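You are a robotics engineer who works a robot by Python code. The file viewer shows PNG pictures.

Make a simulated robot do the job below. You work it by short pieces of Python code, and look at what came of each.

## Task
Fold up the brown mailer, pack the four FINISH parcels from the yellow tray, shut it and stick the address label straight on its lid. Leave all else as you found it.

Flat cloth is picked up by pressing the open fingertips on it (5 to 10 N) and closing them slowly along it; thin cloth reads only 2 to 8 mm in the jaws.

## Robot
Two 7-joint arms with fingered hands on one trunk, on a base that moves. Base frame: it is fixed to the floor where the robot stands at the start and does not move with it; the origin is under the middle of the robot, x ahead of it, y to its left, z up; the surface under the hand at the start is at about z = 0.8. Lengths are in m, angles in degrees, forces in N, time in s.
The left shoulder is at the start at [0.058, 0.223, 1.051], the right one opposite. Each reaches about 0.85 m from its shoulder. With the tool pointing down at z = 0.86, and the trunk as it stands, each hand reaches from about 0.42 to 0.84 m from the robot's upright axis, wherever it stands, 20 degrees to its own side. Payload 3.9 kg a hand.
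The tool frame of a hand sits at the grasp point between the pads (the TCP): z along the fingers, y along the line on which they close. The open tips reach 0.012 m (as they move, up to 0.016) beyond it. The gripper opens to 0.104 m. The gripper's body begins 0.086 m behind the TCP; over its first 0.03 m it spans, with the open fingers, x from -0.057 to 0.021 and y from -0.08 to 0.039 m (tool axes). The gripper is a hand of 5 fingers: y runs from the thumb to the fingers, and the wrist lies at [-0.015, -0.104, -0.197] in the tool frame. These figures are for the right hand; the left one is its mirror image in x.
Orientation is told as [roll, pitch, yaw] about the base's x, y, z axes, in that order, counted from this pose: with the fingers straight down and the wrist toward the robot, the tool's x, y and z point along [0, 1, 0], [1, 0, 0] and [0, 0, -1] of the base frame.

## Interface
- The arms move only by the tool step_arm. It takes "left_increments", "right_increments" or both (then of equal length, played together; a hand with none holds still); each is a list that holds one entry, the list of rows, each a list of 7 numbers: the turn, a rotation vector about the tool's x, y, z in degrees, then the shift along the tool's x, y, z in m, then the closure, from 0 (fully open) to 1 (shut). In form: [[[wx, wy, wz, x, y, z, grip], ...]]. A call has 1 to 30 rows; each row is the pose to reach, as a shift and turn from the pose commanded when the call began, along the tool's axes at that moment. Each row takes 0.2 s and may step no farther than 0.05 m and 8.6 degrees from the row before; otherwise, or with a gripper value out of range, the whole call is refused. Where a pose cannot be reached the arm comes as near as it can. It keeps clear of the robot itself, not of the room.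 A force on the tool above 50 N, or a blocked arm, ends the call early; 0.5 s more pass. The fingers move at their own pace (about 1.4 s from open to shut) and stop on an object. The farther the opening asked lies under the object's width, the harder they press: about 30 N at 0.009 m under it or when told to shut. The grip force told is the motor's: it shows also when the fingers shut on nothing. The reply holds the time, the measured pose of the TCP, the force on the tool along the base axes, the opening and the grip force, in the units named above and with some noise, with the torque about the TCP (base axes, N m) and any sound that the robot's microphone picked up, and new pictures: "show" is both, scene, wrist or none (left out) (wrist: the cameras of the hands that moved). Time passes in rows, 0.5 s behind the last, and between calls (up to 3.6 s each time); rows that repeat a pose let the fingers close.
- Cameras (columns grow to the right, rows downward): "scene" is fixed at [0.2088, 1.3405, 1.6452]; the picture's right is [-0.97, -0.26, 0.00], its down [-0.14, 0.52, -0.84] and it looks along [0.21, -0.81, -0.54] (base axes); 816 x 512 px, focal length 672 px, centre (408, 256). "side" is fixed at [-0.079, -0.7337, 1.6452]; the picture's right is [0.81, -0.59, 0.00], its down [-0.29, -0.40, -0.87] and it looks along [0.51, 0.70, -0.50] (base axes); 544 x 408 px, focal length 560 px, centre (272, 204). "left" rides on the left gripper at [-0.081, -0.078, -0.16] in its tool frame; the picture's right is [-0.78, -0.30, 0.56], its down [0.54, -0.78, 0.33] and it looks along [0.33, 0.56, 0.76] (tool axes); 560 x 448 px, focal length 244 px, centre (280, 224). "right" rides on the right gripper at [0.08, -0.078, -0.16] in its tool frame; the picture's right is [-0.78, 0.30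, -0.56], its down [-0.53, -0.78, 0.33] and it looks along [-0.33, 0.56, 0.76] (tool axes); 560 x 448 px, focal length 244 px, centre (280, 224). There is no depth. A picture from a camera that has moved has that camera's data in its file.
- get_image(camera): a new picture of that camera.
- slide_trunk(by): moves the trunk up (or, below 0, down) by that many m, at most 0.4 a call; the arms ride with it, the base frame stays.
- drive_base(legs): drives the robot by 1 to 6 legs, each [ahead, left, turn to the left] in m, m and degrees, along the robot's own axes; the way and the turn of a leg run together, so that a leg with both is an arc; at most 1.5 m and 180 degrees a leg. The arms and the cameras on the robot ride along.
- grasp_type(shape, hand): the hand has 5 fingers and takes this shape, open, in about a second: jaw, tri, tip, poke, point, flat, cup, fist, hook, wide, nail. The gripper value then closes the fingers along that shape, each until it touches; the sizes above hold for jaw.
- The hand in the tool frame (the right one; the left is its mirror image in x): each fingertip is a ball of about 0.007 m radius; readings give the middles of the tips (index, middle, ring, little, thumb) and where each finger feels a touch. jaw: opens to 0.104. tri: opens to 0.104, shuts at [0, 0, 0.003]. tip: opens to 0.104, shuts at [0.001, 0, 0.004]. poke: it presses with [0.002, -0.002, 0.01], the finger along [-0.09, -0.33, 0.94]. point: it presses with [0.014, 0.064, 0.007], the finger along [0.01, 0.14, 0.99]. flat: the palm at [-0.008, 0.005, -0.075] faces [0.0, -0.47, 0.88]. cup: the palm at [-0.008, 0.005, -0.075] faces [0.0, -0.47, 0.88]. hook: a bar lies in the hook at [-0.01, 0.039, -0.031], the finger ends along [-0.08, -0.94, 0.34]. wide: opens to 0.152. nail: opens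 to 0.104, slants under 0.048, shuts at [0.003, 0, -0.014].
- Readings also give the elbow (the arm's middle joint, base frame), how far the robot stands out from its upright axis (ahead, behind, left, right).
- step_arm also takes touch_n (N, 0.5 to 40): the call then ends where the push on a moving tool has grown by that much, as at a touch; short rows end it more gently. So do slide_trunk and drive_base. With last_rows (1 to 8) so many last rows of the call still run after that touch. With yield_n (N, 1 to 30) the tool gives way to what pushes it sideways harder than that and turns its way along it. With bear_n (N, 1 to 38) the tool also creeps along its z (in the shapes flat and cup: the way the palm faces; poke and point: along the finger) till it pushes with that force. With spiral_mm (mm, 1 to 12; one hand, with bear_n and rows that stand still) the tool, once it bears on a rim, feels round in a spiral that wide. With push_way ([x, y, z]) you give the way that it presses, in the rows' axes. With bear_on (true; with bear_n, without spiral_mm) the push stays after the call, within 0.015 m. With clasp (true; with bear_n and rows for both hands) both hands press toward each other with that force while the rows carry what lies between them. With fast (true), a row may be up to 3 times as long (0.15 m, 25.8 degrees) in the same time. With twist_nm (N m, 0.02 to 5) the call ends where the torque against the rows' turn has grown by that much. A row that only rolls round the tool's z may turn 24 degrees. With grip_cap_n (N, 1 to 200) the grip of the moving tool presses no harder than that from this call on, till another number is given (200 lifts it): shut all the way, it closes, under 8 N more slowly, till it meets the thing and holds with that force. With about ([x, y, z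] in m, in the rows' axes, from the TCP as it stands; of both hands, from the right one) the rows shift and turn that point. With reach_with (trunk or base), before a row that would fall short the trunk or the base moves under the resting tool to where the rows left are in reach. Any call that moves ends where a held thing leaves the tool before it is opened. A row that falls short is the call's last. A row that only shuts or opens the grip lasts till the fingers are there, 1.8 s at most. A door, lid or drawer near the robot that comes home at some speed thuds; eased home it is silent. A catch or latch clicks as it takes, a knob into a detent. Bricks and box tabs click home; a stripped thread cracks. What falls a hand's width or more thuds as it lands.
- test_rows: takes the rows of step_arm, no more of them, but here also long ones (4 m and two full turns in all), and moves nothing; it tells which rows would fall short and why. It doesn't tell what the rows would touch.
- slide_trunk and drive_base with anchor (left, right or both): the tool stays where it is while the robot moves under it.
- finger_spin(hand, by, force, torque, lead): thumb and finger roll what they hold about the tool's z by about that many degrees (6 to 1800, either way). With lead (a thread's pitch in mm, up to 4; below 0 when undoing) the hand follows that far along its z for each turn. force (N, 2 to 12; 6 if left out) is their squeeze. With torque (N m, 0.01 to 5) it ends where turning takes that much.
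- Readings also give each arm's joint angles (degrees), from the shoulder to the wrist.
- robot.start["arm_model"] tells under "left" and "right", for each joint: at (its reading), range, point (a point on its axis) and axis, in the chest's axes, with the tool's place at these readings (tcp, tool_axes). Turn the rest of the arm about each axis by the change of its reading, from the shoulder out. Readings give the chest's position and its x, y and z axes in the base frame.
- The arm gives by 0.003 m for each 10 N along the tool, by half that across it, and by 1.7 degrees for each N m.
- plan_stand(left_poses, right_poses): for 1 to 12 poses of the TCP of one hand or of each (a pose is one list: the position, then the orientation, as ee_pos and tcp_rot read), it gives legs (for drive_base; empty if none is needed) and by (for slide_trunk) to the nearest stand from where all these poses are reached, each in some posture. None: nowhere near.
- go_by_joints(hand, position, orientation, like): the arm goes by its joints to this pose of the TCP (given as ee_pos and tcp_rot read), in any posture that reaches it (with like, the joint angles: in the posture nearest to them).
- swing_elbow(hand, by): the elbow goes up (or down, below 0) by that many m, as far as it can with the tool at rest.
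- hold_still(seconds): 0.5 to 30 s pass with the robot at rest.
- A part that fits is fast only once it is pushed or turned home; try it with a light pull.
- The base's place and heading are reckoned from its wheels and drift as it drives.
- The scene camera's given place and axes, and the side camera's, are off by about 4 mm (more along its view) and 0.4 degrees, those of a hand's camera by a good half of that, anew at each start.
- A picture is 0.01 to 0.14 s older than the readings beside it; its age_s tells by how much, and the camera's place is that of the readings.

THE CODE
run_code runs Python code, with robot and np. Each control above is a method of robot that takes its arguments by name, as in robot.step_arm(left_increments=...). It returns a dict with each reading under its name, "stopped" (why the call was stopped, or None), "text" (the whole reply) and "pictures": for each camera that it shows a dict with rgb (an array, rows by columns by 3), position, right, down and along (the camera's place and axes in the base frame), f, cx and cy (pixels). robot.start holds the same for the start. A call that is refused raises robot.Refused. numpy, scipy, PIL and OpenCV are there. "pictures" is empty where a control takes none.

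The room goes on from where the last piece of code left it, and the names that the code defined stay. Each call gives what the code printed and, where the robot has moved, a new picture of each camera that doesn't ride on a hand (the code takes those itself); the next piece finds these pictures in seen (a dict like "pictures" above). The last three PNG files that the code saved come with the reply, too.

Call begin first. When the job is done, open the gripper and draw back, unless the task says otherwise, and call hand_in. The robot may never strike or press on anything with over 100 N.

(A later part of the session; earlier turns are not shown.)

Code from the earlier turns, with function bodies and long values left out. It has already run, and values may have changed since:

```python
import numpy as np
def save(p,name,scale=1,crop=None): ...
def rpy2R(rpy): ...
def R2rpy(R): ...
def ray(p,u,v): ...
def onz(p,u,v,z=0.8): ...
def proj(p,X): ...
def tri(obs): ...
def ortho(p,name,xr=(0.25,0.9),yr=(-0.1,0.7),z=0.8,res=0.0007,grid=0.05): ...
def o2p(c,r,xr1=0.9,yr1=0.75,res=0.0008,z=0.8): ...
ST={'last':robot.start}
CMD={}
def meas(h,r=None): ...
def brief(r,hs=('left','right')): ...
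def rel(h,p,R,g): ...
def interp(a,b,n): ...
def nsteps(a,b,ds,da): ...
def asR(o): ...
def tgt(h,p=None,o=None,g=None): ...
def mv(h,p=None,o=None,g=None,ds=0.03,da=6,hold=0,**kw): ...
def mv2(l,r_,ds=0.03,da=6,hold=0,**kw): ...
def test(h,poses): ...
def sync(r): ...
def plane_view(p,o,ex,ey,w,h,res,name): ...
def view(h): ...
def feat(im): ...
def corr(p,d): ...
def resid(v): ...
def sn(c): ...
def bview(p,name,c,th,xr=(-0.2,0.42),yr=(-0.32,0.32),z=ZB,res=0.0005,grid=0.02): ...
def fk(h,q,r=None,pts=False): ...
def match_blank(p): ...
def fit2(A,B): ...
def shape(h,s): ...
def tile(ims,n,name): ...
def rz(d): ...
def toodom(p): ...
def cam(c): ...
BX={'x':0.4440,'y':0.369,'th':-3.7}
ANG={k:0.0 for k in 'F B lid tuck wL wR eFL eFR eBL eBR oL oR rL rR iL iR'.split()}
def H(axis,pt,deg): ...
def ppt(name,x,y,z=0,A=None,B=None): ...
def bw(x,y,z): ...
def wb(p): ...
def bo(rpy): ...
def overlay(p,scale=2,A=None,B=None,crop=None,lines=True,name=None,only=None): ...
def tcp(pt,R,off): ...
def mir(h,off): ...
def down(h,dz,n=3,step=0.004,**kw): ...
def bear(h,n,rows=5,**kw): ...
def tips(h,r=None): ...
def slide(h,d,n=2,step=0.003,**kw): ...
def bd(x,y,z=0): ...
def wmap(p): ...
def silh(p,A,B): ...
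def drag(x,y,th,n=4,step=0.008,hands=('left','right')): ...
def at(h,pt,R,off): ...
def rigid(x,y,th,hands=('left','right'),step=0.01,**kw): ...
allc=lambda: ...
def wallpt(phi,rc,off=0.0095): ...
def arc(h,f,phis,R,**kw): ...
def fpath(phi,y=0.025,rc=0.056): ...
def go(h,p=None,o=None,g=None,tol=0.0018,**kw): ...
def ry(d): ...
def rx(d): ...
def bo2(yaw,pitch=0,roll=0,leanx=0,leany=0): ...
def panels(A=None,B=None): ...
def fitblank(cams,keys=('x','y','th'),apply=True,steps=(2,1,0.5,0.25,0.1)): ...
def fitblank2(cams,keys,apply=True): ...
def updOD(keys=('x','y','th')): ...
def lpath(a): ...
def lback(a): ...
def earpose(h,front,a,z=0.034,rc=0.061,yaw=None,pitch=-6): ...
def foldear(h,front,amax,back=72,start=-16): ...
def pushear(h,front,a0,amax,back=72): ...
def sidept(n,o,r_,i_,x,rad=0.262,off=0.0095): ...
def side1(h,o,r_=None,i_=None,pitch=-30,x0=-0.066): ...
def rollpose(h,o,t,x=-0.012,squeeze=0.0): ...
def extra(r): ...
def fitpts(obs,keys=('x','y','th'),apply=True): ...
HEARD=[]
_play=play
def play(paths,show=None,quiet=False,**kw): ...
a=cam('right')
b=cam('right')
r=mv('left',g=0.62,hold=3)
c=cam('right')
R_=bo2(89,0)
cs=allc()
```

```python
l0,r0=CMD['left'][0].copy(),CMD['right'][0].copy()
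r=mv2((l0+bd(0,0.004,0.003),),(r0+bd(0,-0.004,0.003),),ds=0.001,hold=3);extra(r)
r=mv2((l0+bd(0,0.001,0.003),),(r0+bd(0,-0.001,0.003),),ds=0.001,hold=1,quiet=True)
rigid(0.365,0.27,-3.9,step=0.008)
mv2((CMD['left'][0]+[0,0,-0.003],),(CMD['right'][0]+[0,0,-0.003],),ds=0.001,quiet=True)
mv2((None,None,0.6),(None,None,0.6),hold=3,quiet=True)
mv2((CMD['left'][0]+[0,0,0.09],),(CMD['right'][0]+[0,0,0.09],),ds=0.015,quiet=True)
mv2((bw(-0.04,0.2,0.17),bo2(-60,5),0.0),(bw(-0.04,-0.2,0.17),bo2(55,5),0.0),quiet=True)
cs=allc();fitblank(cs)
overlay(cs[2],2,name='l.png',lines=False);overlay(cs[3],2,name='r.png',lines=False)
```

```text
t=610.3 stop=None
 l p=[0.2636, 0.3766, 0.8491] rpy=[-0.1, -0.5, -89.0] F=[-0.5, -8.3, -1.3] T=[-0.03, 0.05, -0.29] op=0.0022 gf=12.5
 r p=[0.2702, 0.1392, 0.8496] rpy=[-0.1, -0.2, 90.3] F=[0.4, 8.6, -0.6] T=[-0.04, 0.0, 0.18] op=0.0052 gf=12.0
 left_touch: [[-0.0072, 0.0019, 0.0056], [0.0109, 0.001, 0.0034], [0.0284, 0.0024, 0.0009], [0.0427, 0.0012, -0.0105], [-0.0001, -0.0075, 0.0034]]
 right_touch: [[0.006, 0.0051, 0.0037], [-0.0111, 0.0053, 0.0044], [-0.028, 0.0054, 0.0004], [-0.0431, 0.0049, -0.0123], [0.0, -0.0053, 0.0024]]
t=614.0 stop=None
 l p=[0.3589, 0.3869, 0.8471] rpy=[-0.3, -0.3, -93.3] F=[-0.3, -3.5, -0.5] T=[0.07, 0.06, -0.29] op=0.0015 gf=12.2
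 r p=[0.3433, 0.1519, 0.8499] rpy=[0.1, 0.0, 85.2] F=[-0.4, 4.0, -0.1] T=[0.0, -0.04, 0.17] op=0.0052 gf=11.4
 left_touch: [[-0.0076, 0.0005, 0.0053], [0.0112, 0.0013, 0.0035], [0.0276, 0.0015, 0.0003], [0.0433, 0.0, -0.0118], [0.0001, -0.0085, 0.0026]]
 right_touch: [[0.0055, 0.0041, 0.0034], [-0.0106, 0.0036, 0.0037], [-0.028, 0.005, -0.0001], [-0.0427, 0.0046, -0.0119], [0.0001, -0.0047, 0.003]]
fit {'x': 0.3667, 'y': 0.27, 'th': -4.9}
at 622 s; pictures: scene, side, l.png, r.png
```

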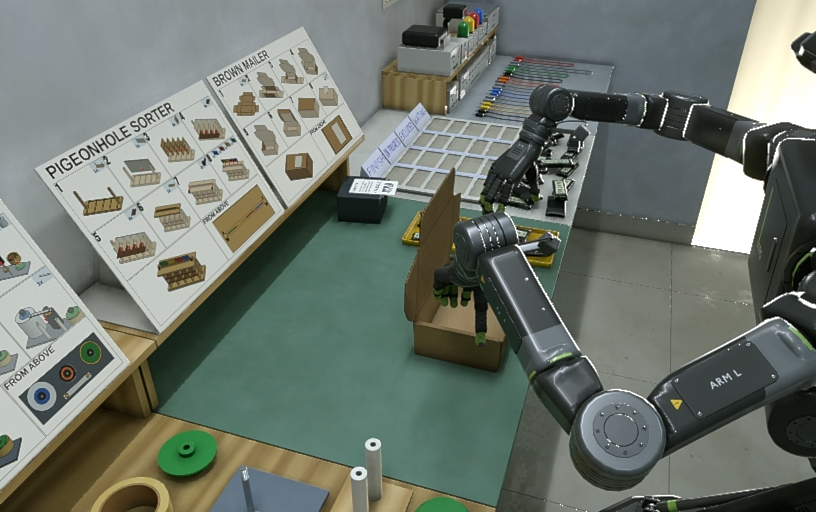

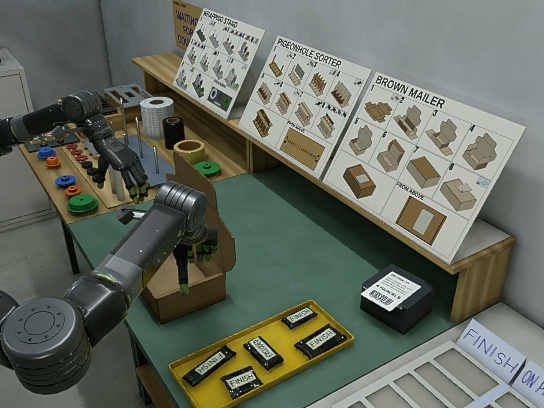

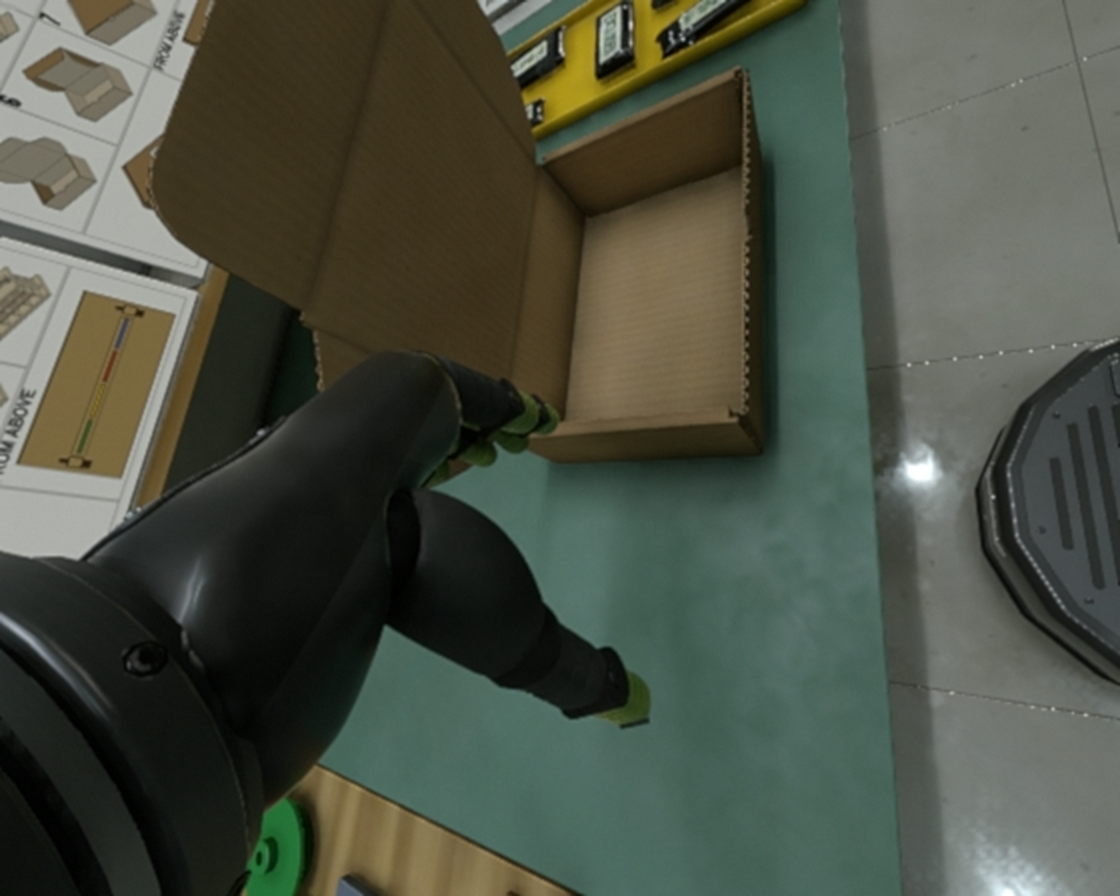

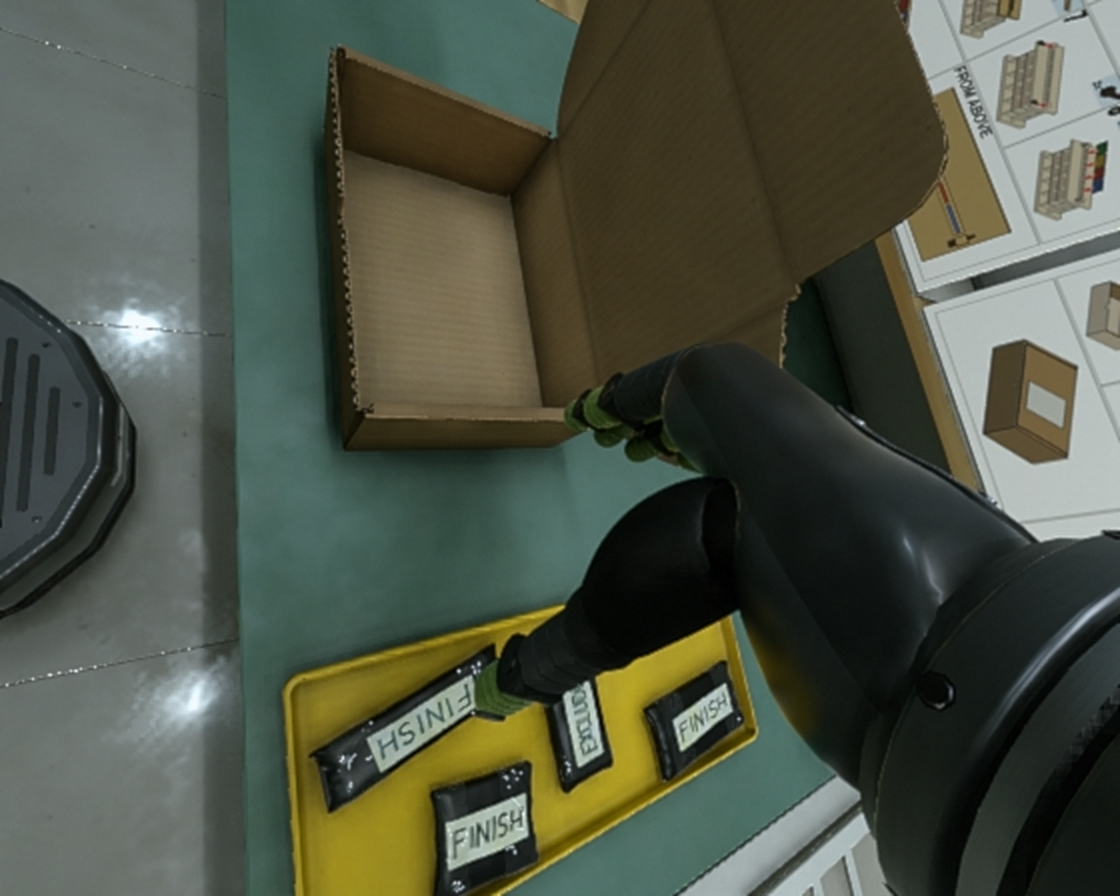

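```python
C=allc()
print(BX, ANG)
print(meas('left'),meas('right'))
import inspect
from PIL import Image
for p,n in zip(C,['scene','side','left','right']):
    Image.fromarray(p['rgb']).resize((p['rgb'].shape[1]*2,p['rgb'].shape[0]*2),Image.LANCZOS).save(n+'.png') if n!='left' else None
```

```text
{'x': 0.36674999999999996, 'y': 0.27, 'th': -4.9, 'tilt': 0.0} {'F': 86, 'B': 86, 'lid': 7.0073211432306985, 'tuck': 0.0, 'wL': 0.0, 'wR': 0.0, 'eFL': 90, 'eFR': 90, 'eBL': 90, 'eBR': 90, 'oL': 88, 'oR': 87, 'rL': 91, 'rR': 90, 'iL': 91, 'iR': 90}
(array([0.3398, 0.4717, 0.9691]), array([[ 0.89879405,  0.43701979, -0.0343942 ],
       [ 0.43837115, -0.89602336,  0.07051857],
       [ 0.        , -0.0784591 , -0.99691733]])) (array([0.3113, 0.0739, 0.9713]), array([[-0.77622972,  0.62837087, -0.05116115],
       [ 0.63044058,  0.77321019, -0.06848856],
       [-0.00347789, -0.08541692, -0.99633923]]))
<lambda> ()
at 625 s; pictures: scene.png, side.png, right.png
```

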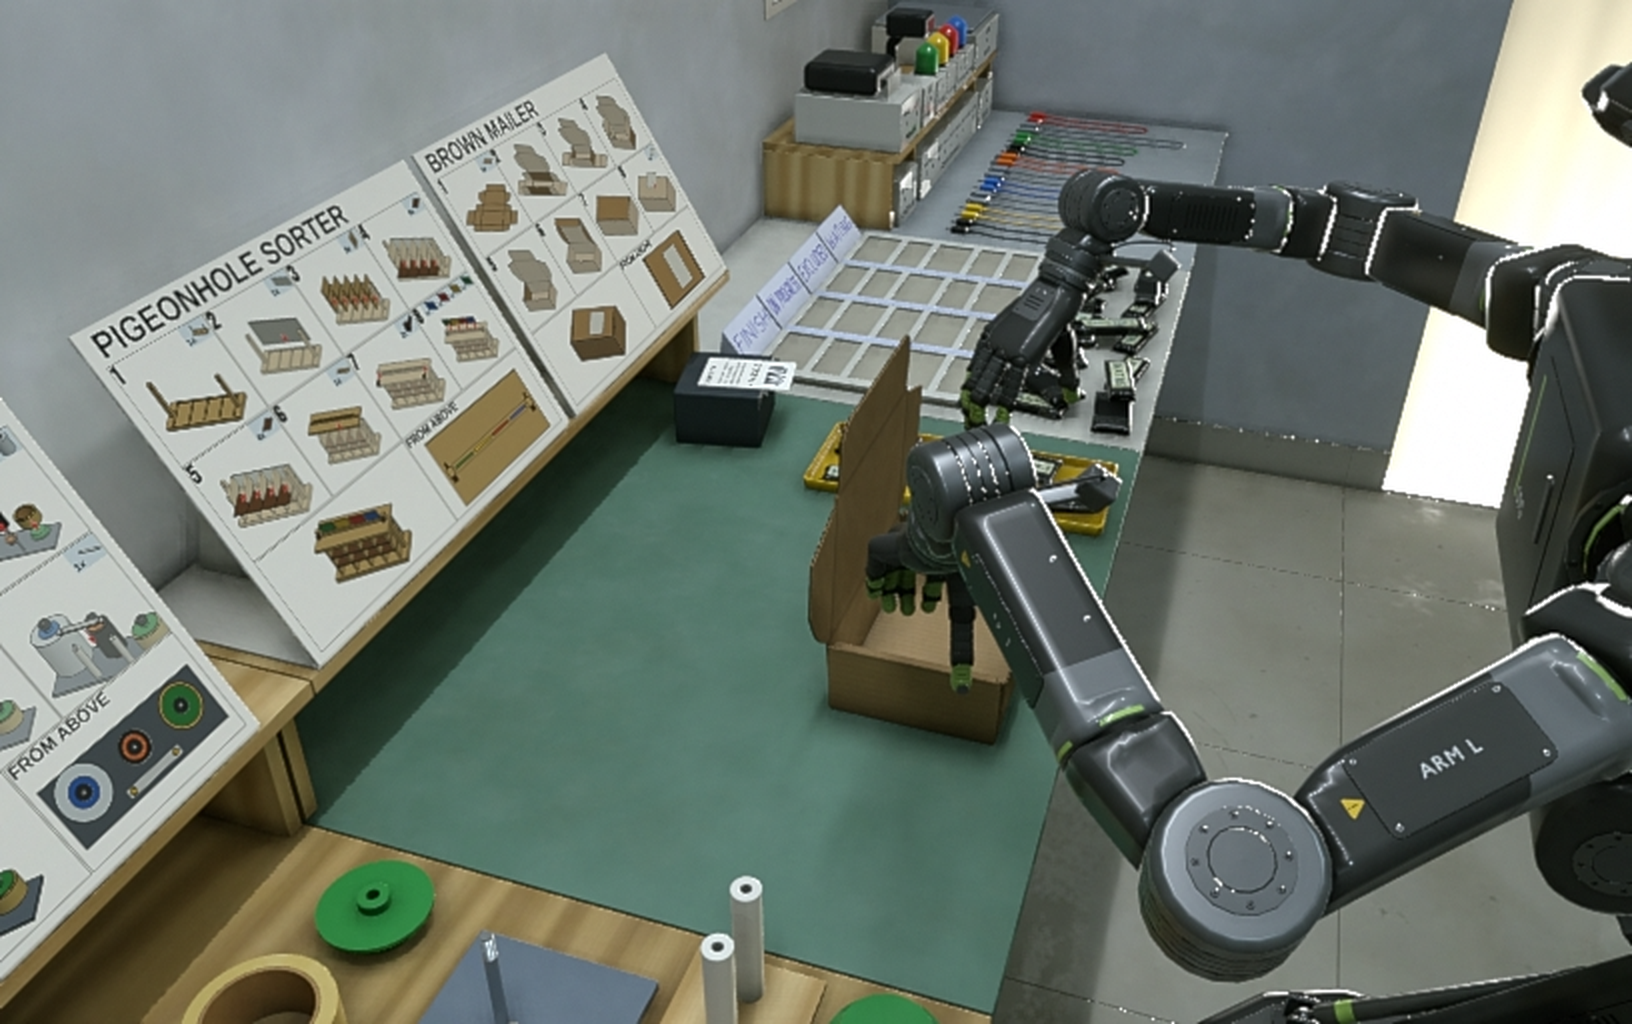

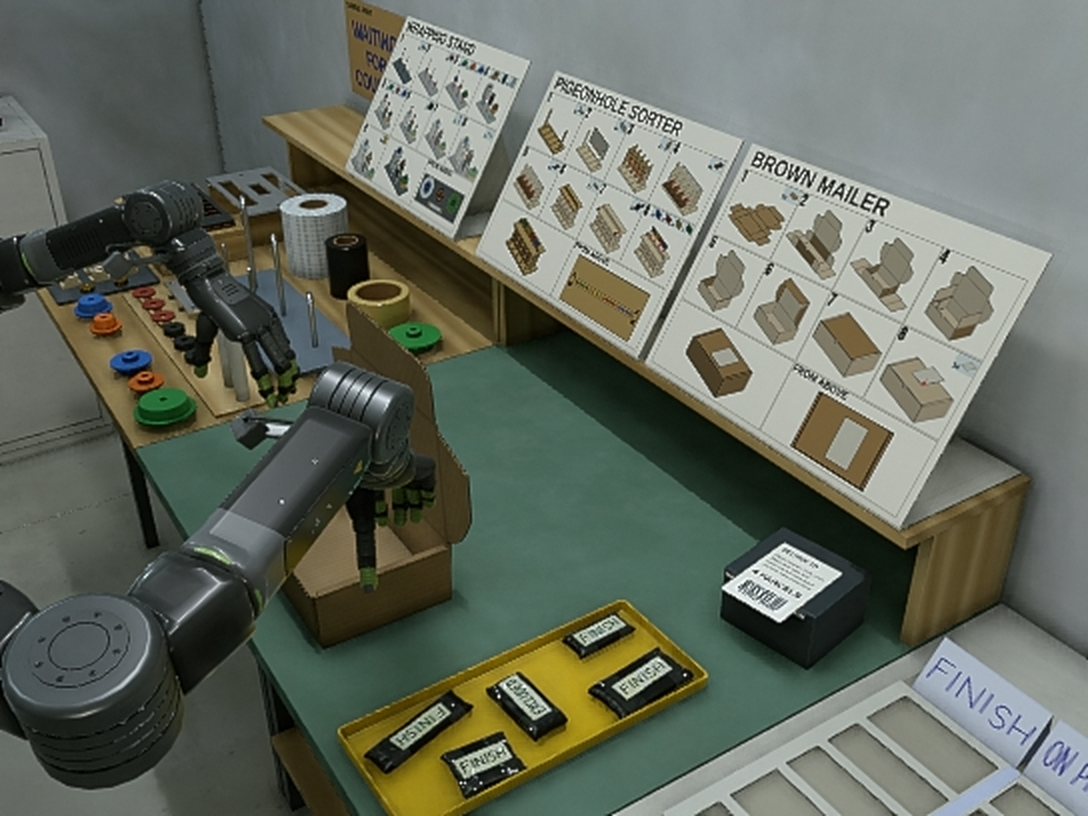

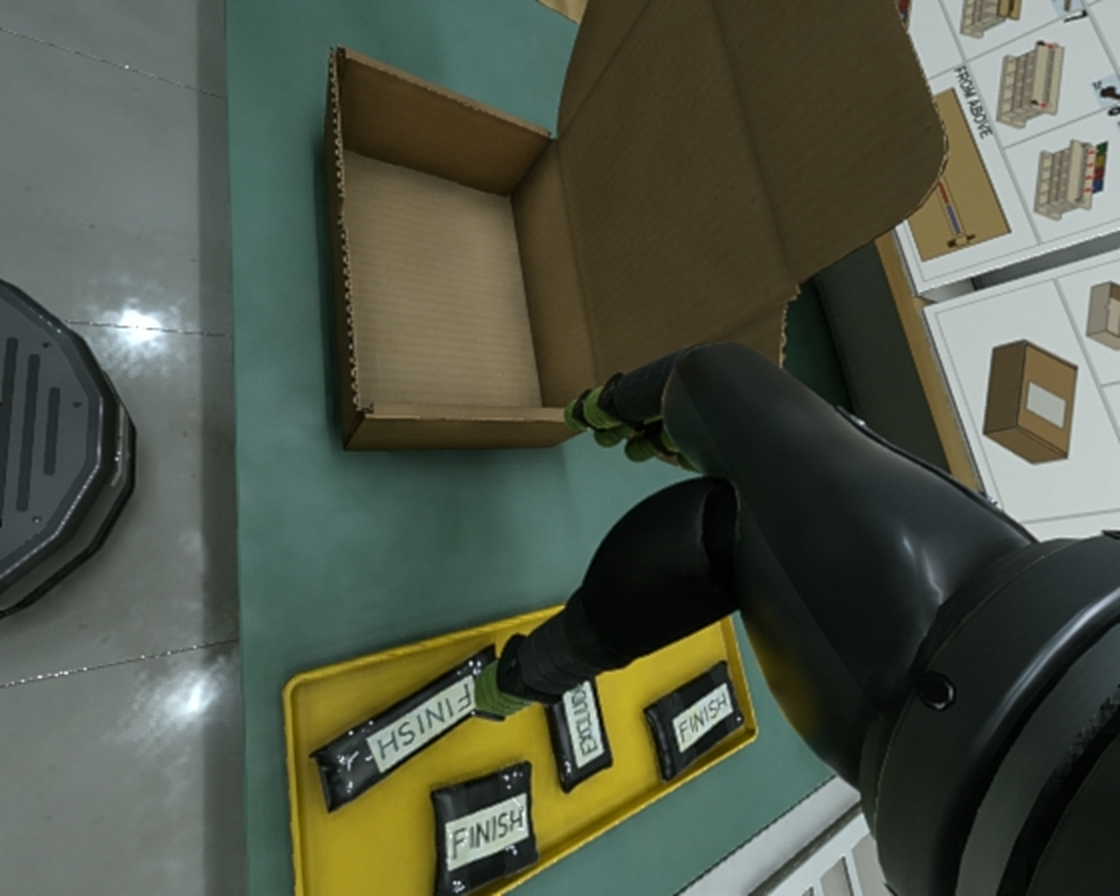

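```python
a=ortho(C[1],'o_side.png',xr=(0.2,0.65),yr=(-0.2,0.1),z=0.815,res=0.0005,grid=0.02)
b=ortho(C[3],'o_right.png',xr=(0.2,0.65),yr=(-0.2,0.1),z=0.815,res=0.0005,grid=0.02)
```

```text
at 625 s; pictures: o_side.png, o_right.png
```

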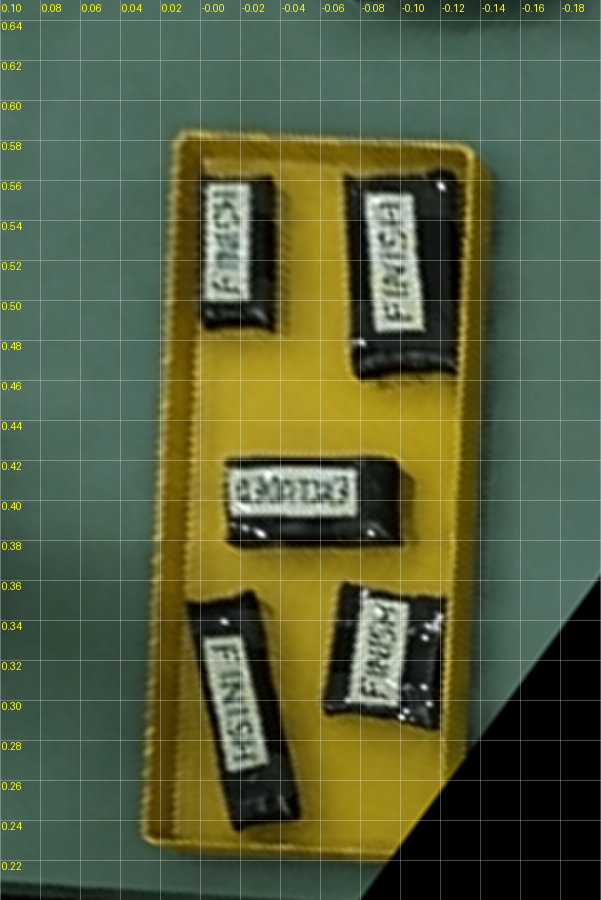

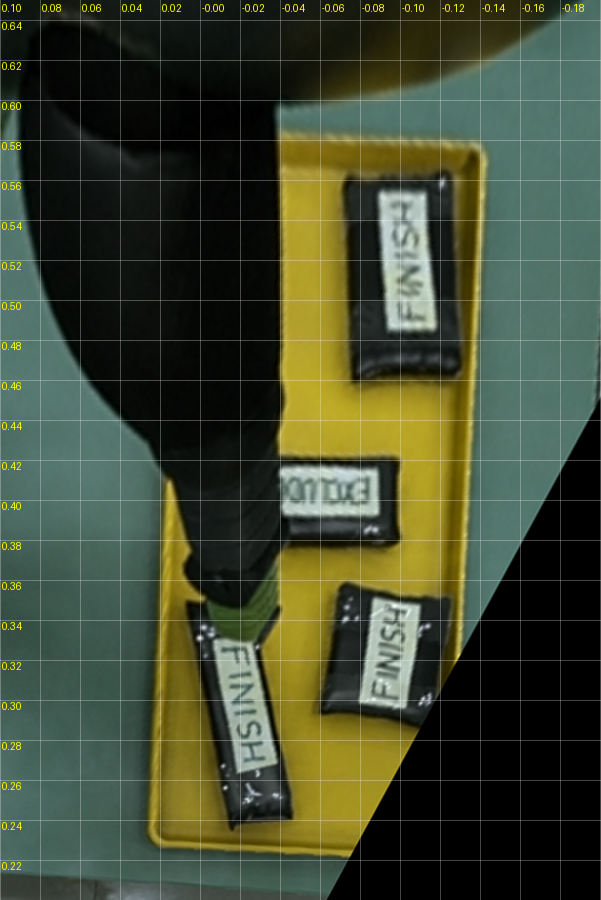

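```python
r=ST['last']; print(r['text'][:1500])
print([k for k in r.keys()])
th=np.radians(-4.8); d=np.array([-0.08+0.173,0.17-0.369])
leg=[float(d@[np.cos(th),np.sin(th)]),float(d@[-np.sin(th),np.cos(th)]),0]
print(leg)
r=robot.drive_base(legs=[leg],anchor='both'); sync(r); brief(r); extra(r)
```

```text
clock: 621.7
left_ee_pos: [0.3398, 0.4717, 0.9691]
left_tcp_rot: [0.0, 4.5, -64.0]
left_wrist_force: [0.1, 0.7, -0.4]
left_torque: [0.01, -0.03, 0.01]
left_opening: 0.0973
left_grasp_force: 0.2
left_shape: jaw
left_fingertips: [[-0.0059, 0.0573, 0.0027], [0.0117, 0.0589, 0.0043], [0.0264, 0.0595, 0.0], [0.0416, 0.0544, -0.0167], [0.0003, -0.0591, 0.0018]]
left_joint angles: [67.8, 40.5, -51.8, 97.8, 79.2, -80.7, -10.9]
left_elbow: [0.1251, 0.7696, 1.0673]
right_ee_pos: [0.3113, 0.0739, 0.9713]
right_tcp_rot: [-0.2, 4.9, 50.9]
right_wrist_force: [0.3, 0.1, 0.2]
right_torque: [-0.01, -0.01, 0.05]
right_opening: 0.103
right_grasp_force: 0.0
right_shape: jaw
right_fingertips: [[0.0061, 0.0576, 0.0025], [-0.0111, 0.0587, 0.004], [-0.0278, 0.0579, 0.0008], [-0.0432, 0.0559, -0.0195], [0.0, -0.0594, 0.0016]]
right_joint angles: [80.9, 57.3, -70.5, 93.7, 95.6, -69.7, -22.1]
right_elbow: [-0.0003, -0.1336, 1.1274]
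left joints allow a turn about the tool's z of: [150.0, -190.0]
right joints allow a turn about the tool's z of: [200.0, -140.0]
trunk travel left (down, up): [-0.277, 0.114]
robot x, y, heading: [-0.1727, 0.3692, -4.8]
stands out: [0.587, 0.379, 0.504, 0.562]
chest position: [-0.1876, 0.3707, 1.1636]
chest axes: [[0.9953, -0.0836, -0.0494], [0.0838, 0.9965, 0.0005], [0.0492, -0.0046, 0.9988]]
['stopped', 'text', 'clock', 'left_ee_pos', 'left_tcp_rot', 'left_wrist_force', 'left_torque', 'left_opening', 'left_grasp_force', 'left_shape', 'left_fingertips', 'left_joint angles', 'left_elbow', 'right_ee_pos', 'right_tcp_rot', 'right_wrist_force', 'right_torque', 'right_opening', 'right_grasp_force', 'right_shape', 'right_fingertips', 'right_joint angles', 'right_elbow', "left joints allow a turn about the tool's z of", "right joints allow a turn about the tool's z of", 'trunk travel left (down, up)', 'robot x, y, heading', 'stands out', 'chest position', 'chest axes', 'pictures']
[0.10932572673333467, -0.190520039560746, 0]
t=631.6 stop=None
 l p=[0.337, 0.4725, 0.9687] rpy=[0.0, 4.4, -64.0] F=[0.4, 0.2, -0.1] T=[0.04, 0.0, 0.0] op=0.0973 gf=0.1
 r p=[0.3112, 0.0731, 0.9705] rpy=[-0.2, 5.0, 50.9] F=[-0.4, -0.5, -1.4] T=[0.01, -0.01, 0.05] op=0.1030 gf=0.0
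at 632 s; pictures: scene, side
```

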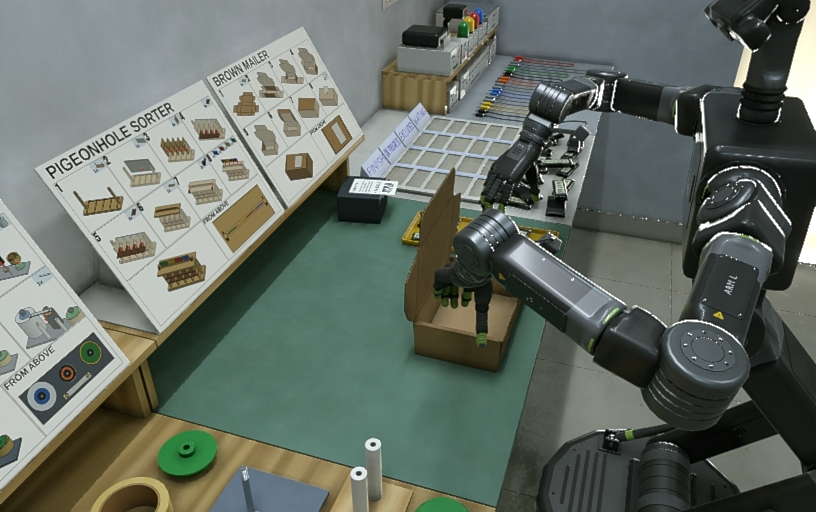

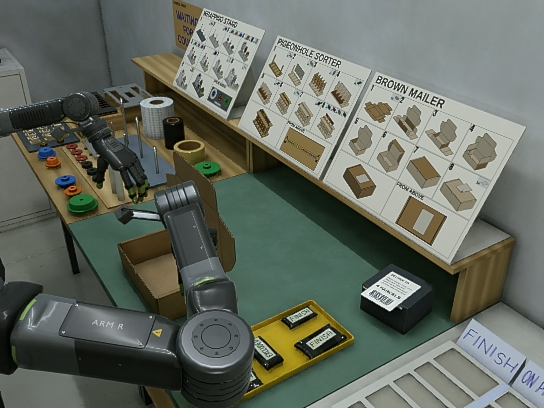

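```python
print(test('right',[([0.33,-0.0,0.95],[0,0,70]),([0.36,-0.02,0.88],[0,0,80]),([0.31,-0.02,0.815],[0,0,100]),([0.32,-0.09,0.815],[0,0,-5]),([0.52,-0.02,0.815],[0,0,90]),([0.51,-0.1,0.815],[0,0,90]),([0.51,-0.1,0.815],[0,0,0]),(bw(0,0.04,0.015),bo2(90))]))
go('right',[0.34,-0.01,0.96],[0,0,70])
go('right',[0.40,-0.02,0.87],[0,0,80])
p1=cam('right')
go('right',[0.53,-0.03,0.87],[0,0,70])
p2=cam('right')
save(p1,'r1.png',2);save(p2,'r2.png',2)
a=ortho(p1,None,xr=(0.2,0.62),yr=(-0.17,0.06),z=0.815,res=0.0004,grid=0.02)
b=ortho(p2,None,xr=(0.2,0.62),yr=(-0.17,0.06),z=0.815,res=0.0004,grid=0.02)
tile([a,b],2,'o.png')
```

```text
right hand would fall short: row 6 (row 6: joint 4 at its end (1 is at the shoulder); short by 0.04 m and 0.0 degrees; another posture of the arm reaches the last pose; with reach_with the robot looks for a place from which the rows are in reach)
right fingertips at the last pose, as now bent (base frame): [[0.368, 0.366, 0.813], [0.385, 0.366, 0.812], [0.402, 0.365, 0.815], [0.417, 0.362, 0.835], [0.365, 0.249, 0.814]]
t=636.3 stop=None
 r p=[0.3396, -0.0095, 0.9603] rpy=[-0.2, 0.2, 69.8] F=[-0.5, -0.6, -0.1] T=[-0.03, -0.01, -0.01] op=0.1030 gf=0.0
t=637.7 stop=None
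 r p=[0.3994, -0.0199, 0.8713] rpy=[0.2, 0.0, 79.8] F=[-0.4, -0.2, -0.3] T=[0.0, -0.02, 0.0] op=0.1030 gf=0.1
t=639.5 stop=None
 r p=[0.5303, -0.0297, 0.8691] rpy=[-0.1, 0.1, 69.6] F=[1.1, -0.9, 0.0] T=[-0.01, 0.01, -0.01] op=0.1030 gf=0.1
at 640 s; pictures: scene, side, r1.png, r2.png, o.png
```

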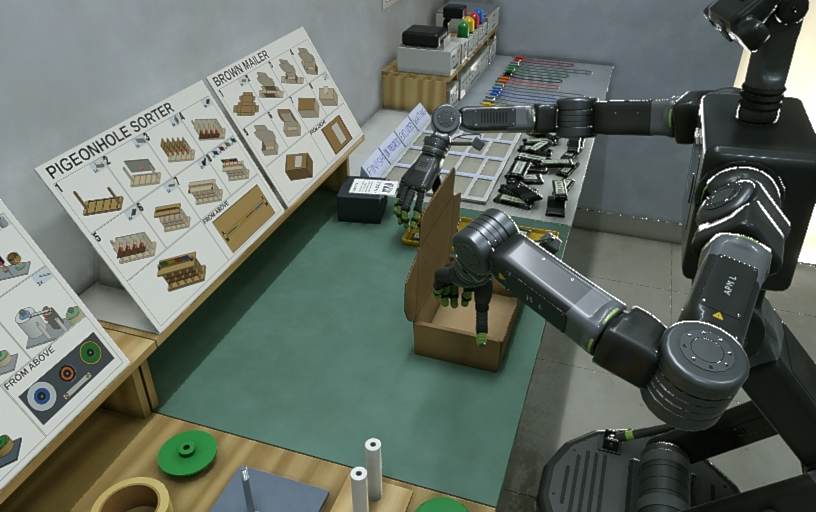

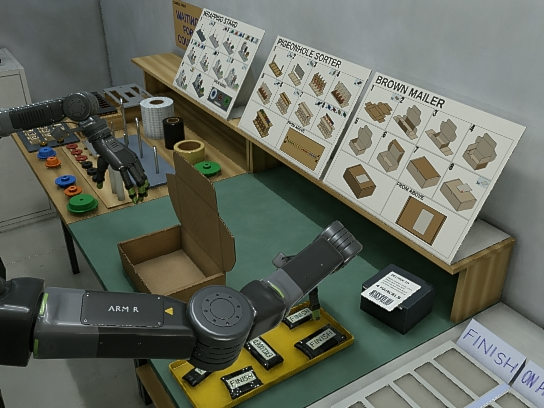

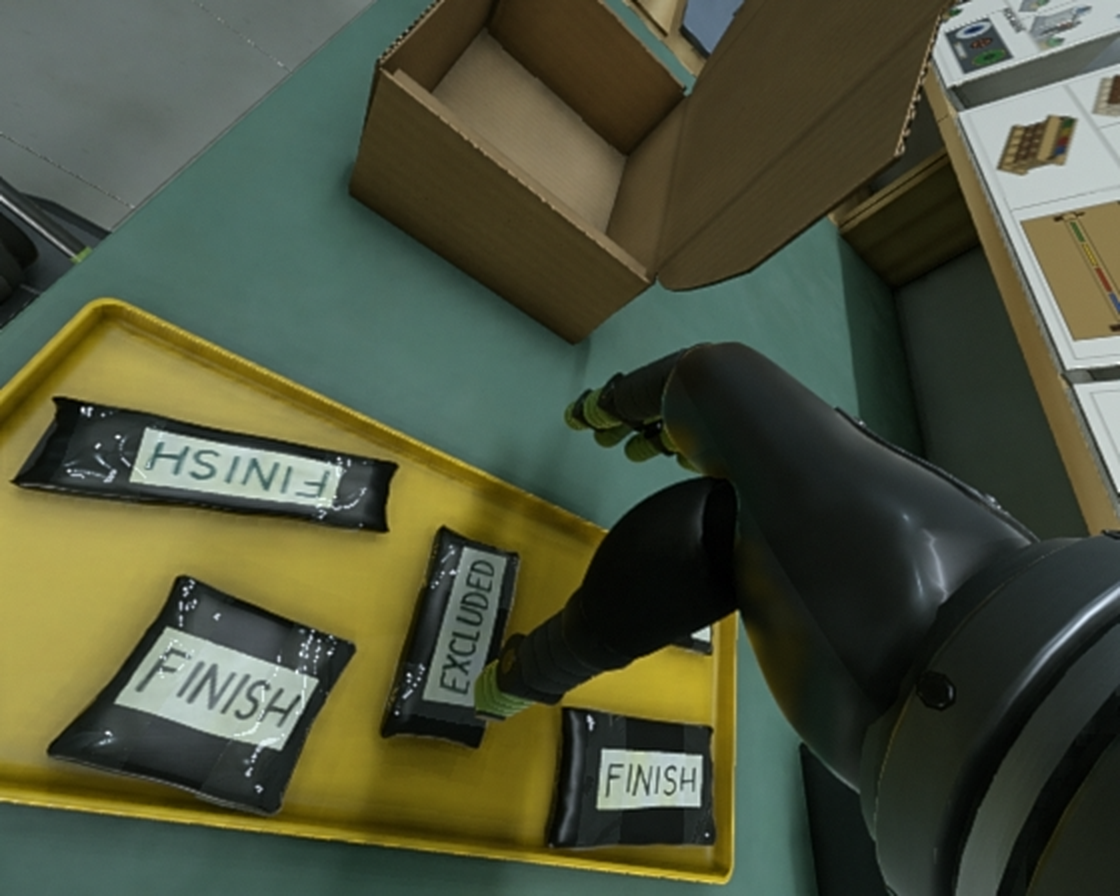

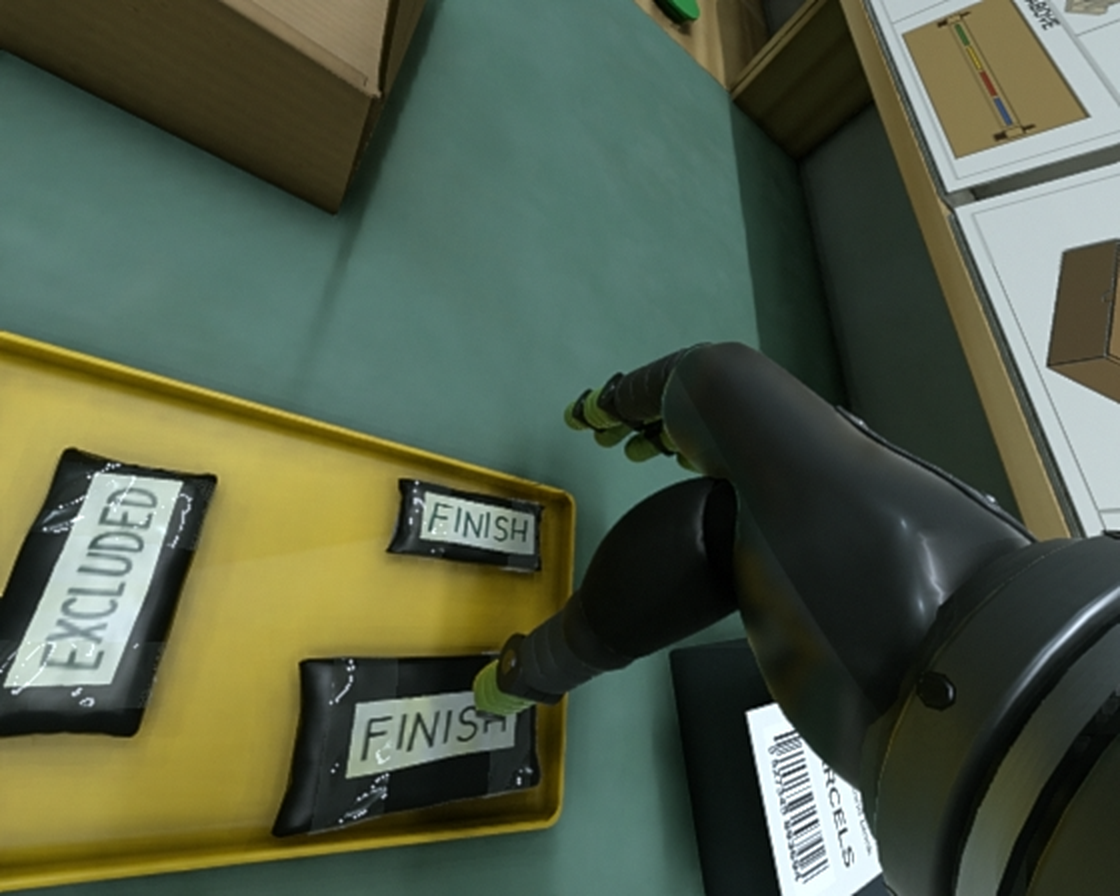

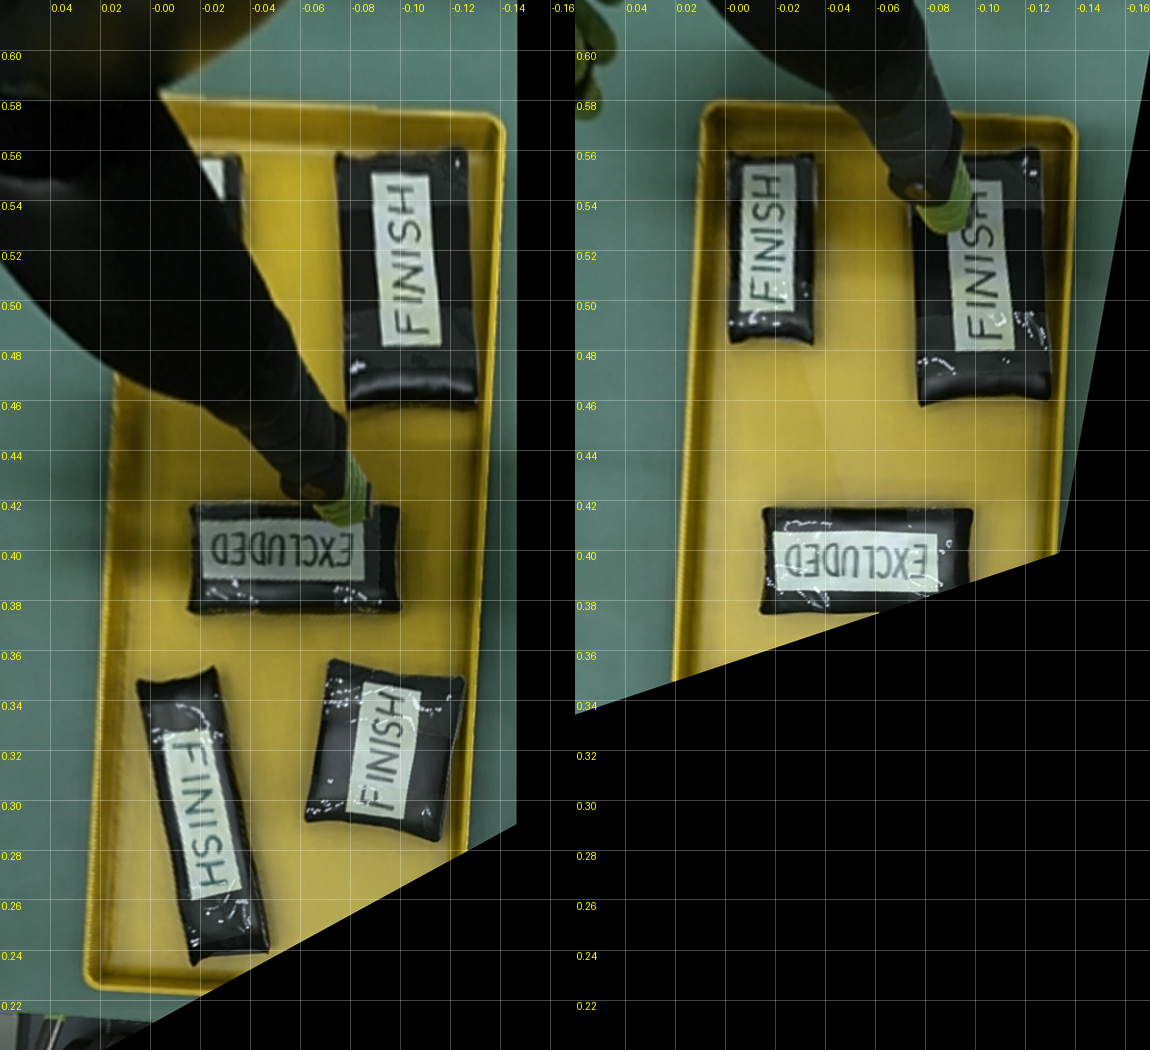

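```python
PAR={'A':(0.2935,-0.021,10.7,0.116,0.032),'B':(0.320,-0.094,-8.4,0.065,0.054),'C':(0.521,-0.019,0,0.075,0.035),'D':(0.510,-0.102,2.5,0.101,0.053)}
go('right',[0.40,-0.03,0.90],[0,0,85])
r=shape('right','tri'); print(r['right_fingertips'],r['right_opening'])
def gop(w): return float(np.clip(1-w/0.104,0,1))
r=go('right',[0.2935,-0.021,0.86],[0,0,100.7],gop(0.044)); r=mv('right',hold=3); print(r['right_fingertips'],r['right_opening'])
p1=cam('right');save(p1,'r1.png',2)
```

```text
t=643.2 stop=None
 r p=[0.4003, -0.0291, 0.9011] rpy=[-0.1, 0.2, 84.6] F=[0.9, 0.3, -0.9] T=[-0.03, 0.0, -0.02] op=0.1030 gf=0.0
[[0.0093, 0.0549, 0.0047], [-0.0091, 0.0588, 0.0045], [-0.0256, -0.0072, -0.0523], [-0.0372, -0.008, -0.0562], [0.0, -0.0594, 0.0016]] 0.103
t=646.6 stop=None
 r p=[0.2934, -0.0196, 0.86] rpy=[0.1, -0.3, 100.5] F=[0.2, 0.0, 0.0] T=[0.01, -0.02, -0.02] op=0.0425 gf=0.1
t=647.5 stop=None
 r p=[0.2934, -0.0197, 0.86] rpy=[0.0, -0.3, 100.5] F=[-0.8, -0.1, 0.3] T=[-0.02, 0.03, 0.01] op=0.0425 gf=0.0
[[0.0084, 0.029, 0.0042], [-0.0088, 0.0288, 0.004], [-0.0249, -0.0072, -0.056], [-0.0355, -0.0085, -0.0613], [0.0, -0.0299, 0.0031]] 0.0425
at 648 s; pictures: scene, side, r1.png
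```

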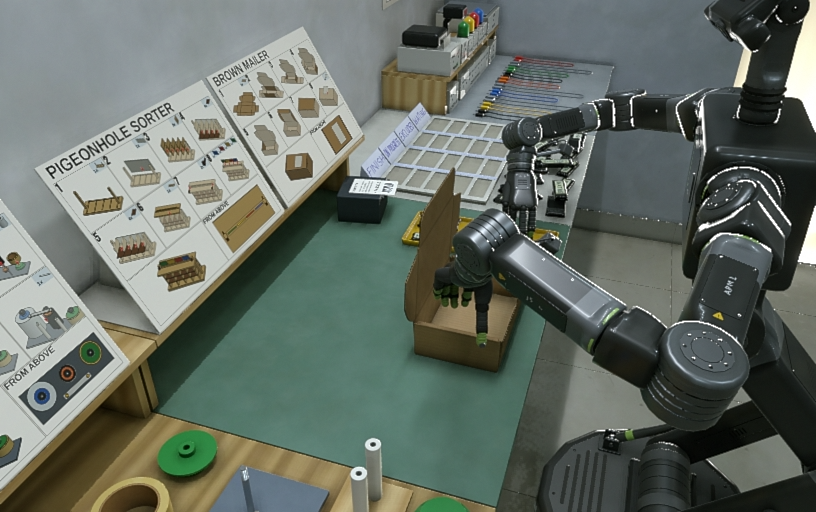

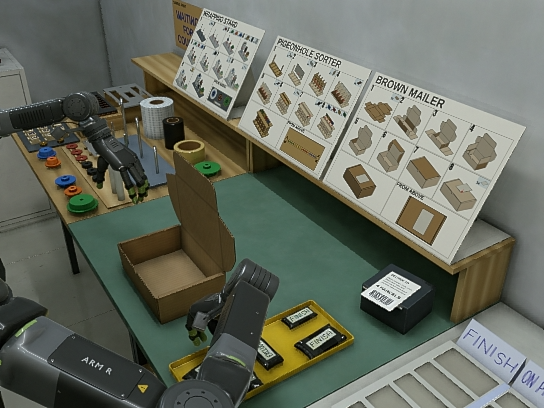

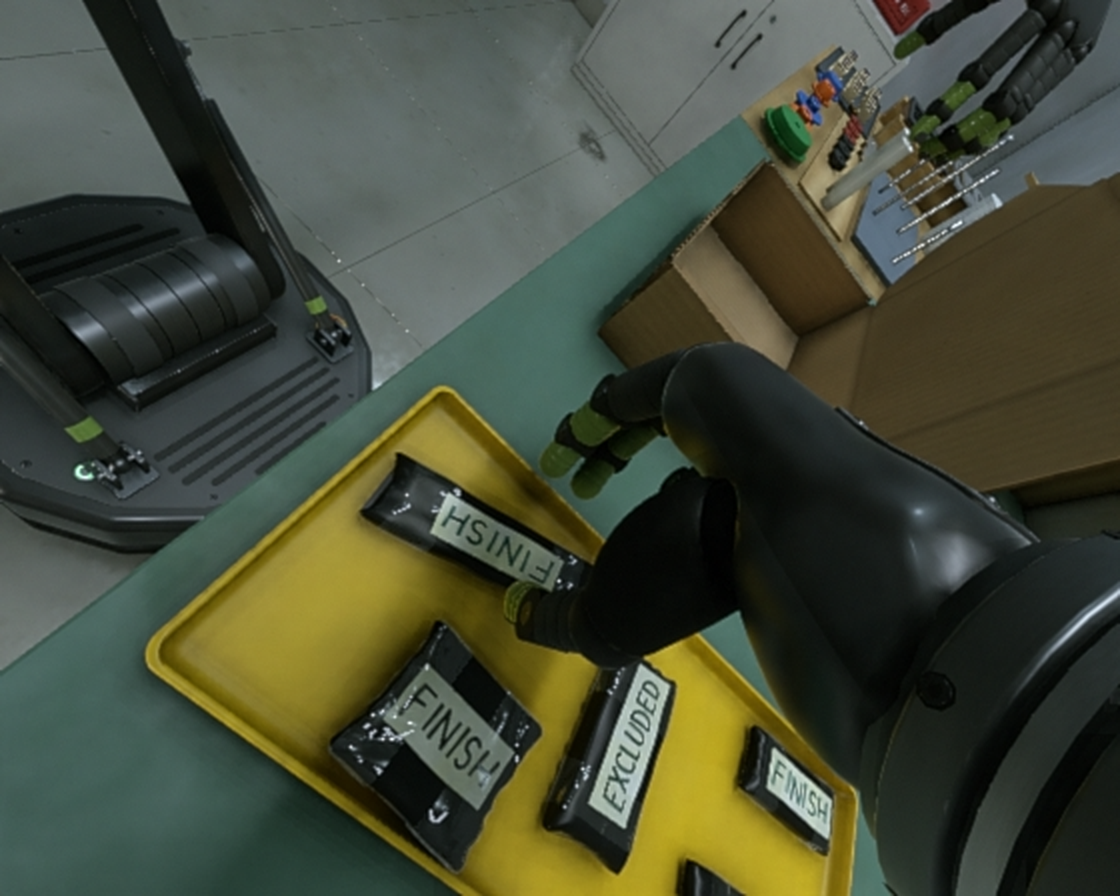

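```python
go('right',[0.2935,-0.0215,0.84],[0,0,100.7])
r=down('right',0.03,n=2.5); brief(r,('right',)); print({k:v for k,v in r.items() if 'touch' in k or 'feel' in k})
p1=cam('right');save(p1,'r1.png',2)
```

```text
t=650.6 stop=None
 r p=[0.2935, -0.0204, 0.8399] rpy=[0.2, -0.2, 100.6] F=[0.3, -0.2, 0.5] T=[-0.01, 0.03, -0.01] op=0.0425 gf=0.2
t=652.7 stop=stopped in row 8 (right hand): the force on the tool changed by as much as was asked; the commanded pose now lies on the row's line, as far along as the tool got
 r p=[0.2944, -0.0201, 0.8189] rpy=[0.2, -0.3, 100.6] F=[-0.4, -0.1, -0.5] T=[0.03, -0.02, -0.03] op=0.0424 gf=0.1
 right_touch: [None, [-0.0097, 0.0397, 0.0033], None, None, None]
t=652.7 stop=stopped in row 8 (right hand): the force on the tool changed by as much as was asked; the commanded pose now lies on the row's line, as far along as the tool got
 r p=[0.2944, -0.0201, 0.8189] rpy=[0.2, -0.3, 100.6] F=[-0.4, -0.1, -0.5] T=[0.03, -0.02, -0.03] op=0.0424 gf=0.1
 right_touch: [None, [-0.0097, 0.0397, 0.0033], None, None, None]
{'right_touch': [None, [-0.0097, 0.0397, 0.0033], None, None, None]}
at 653 s; pictures: scene, side, r1.png
```

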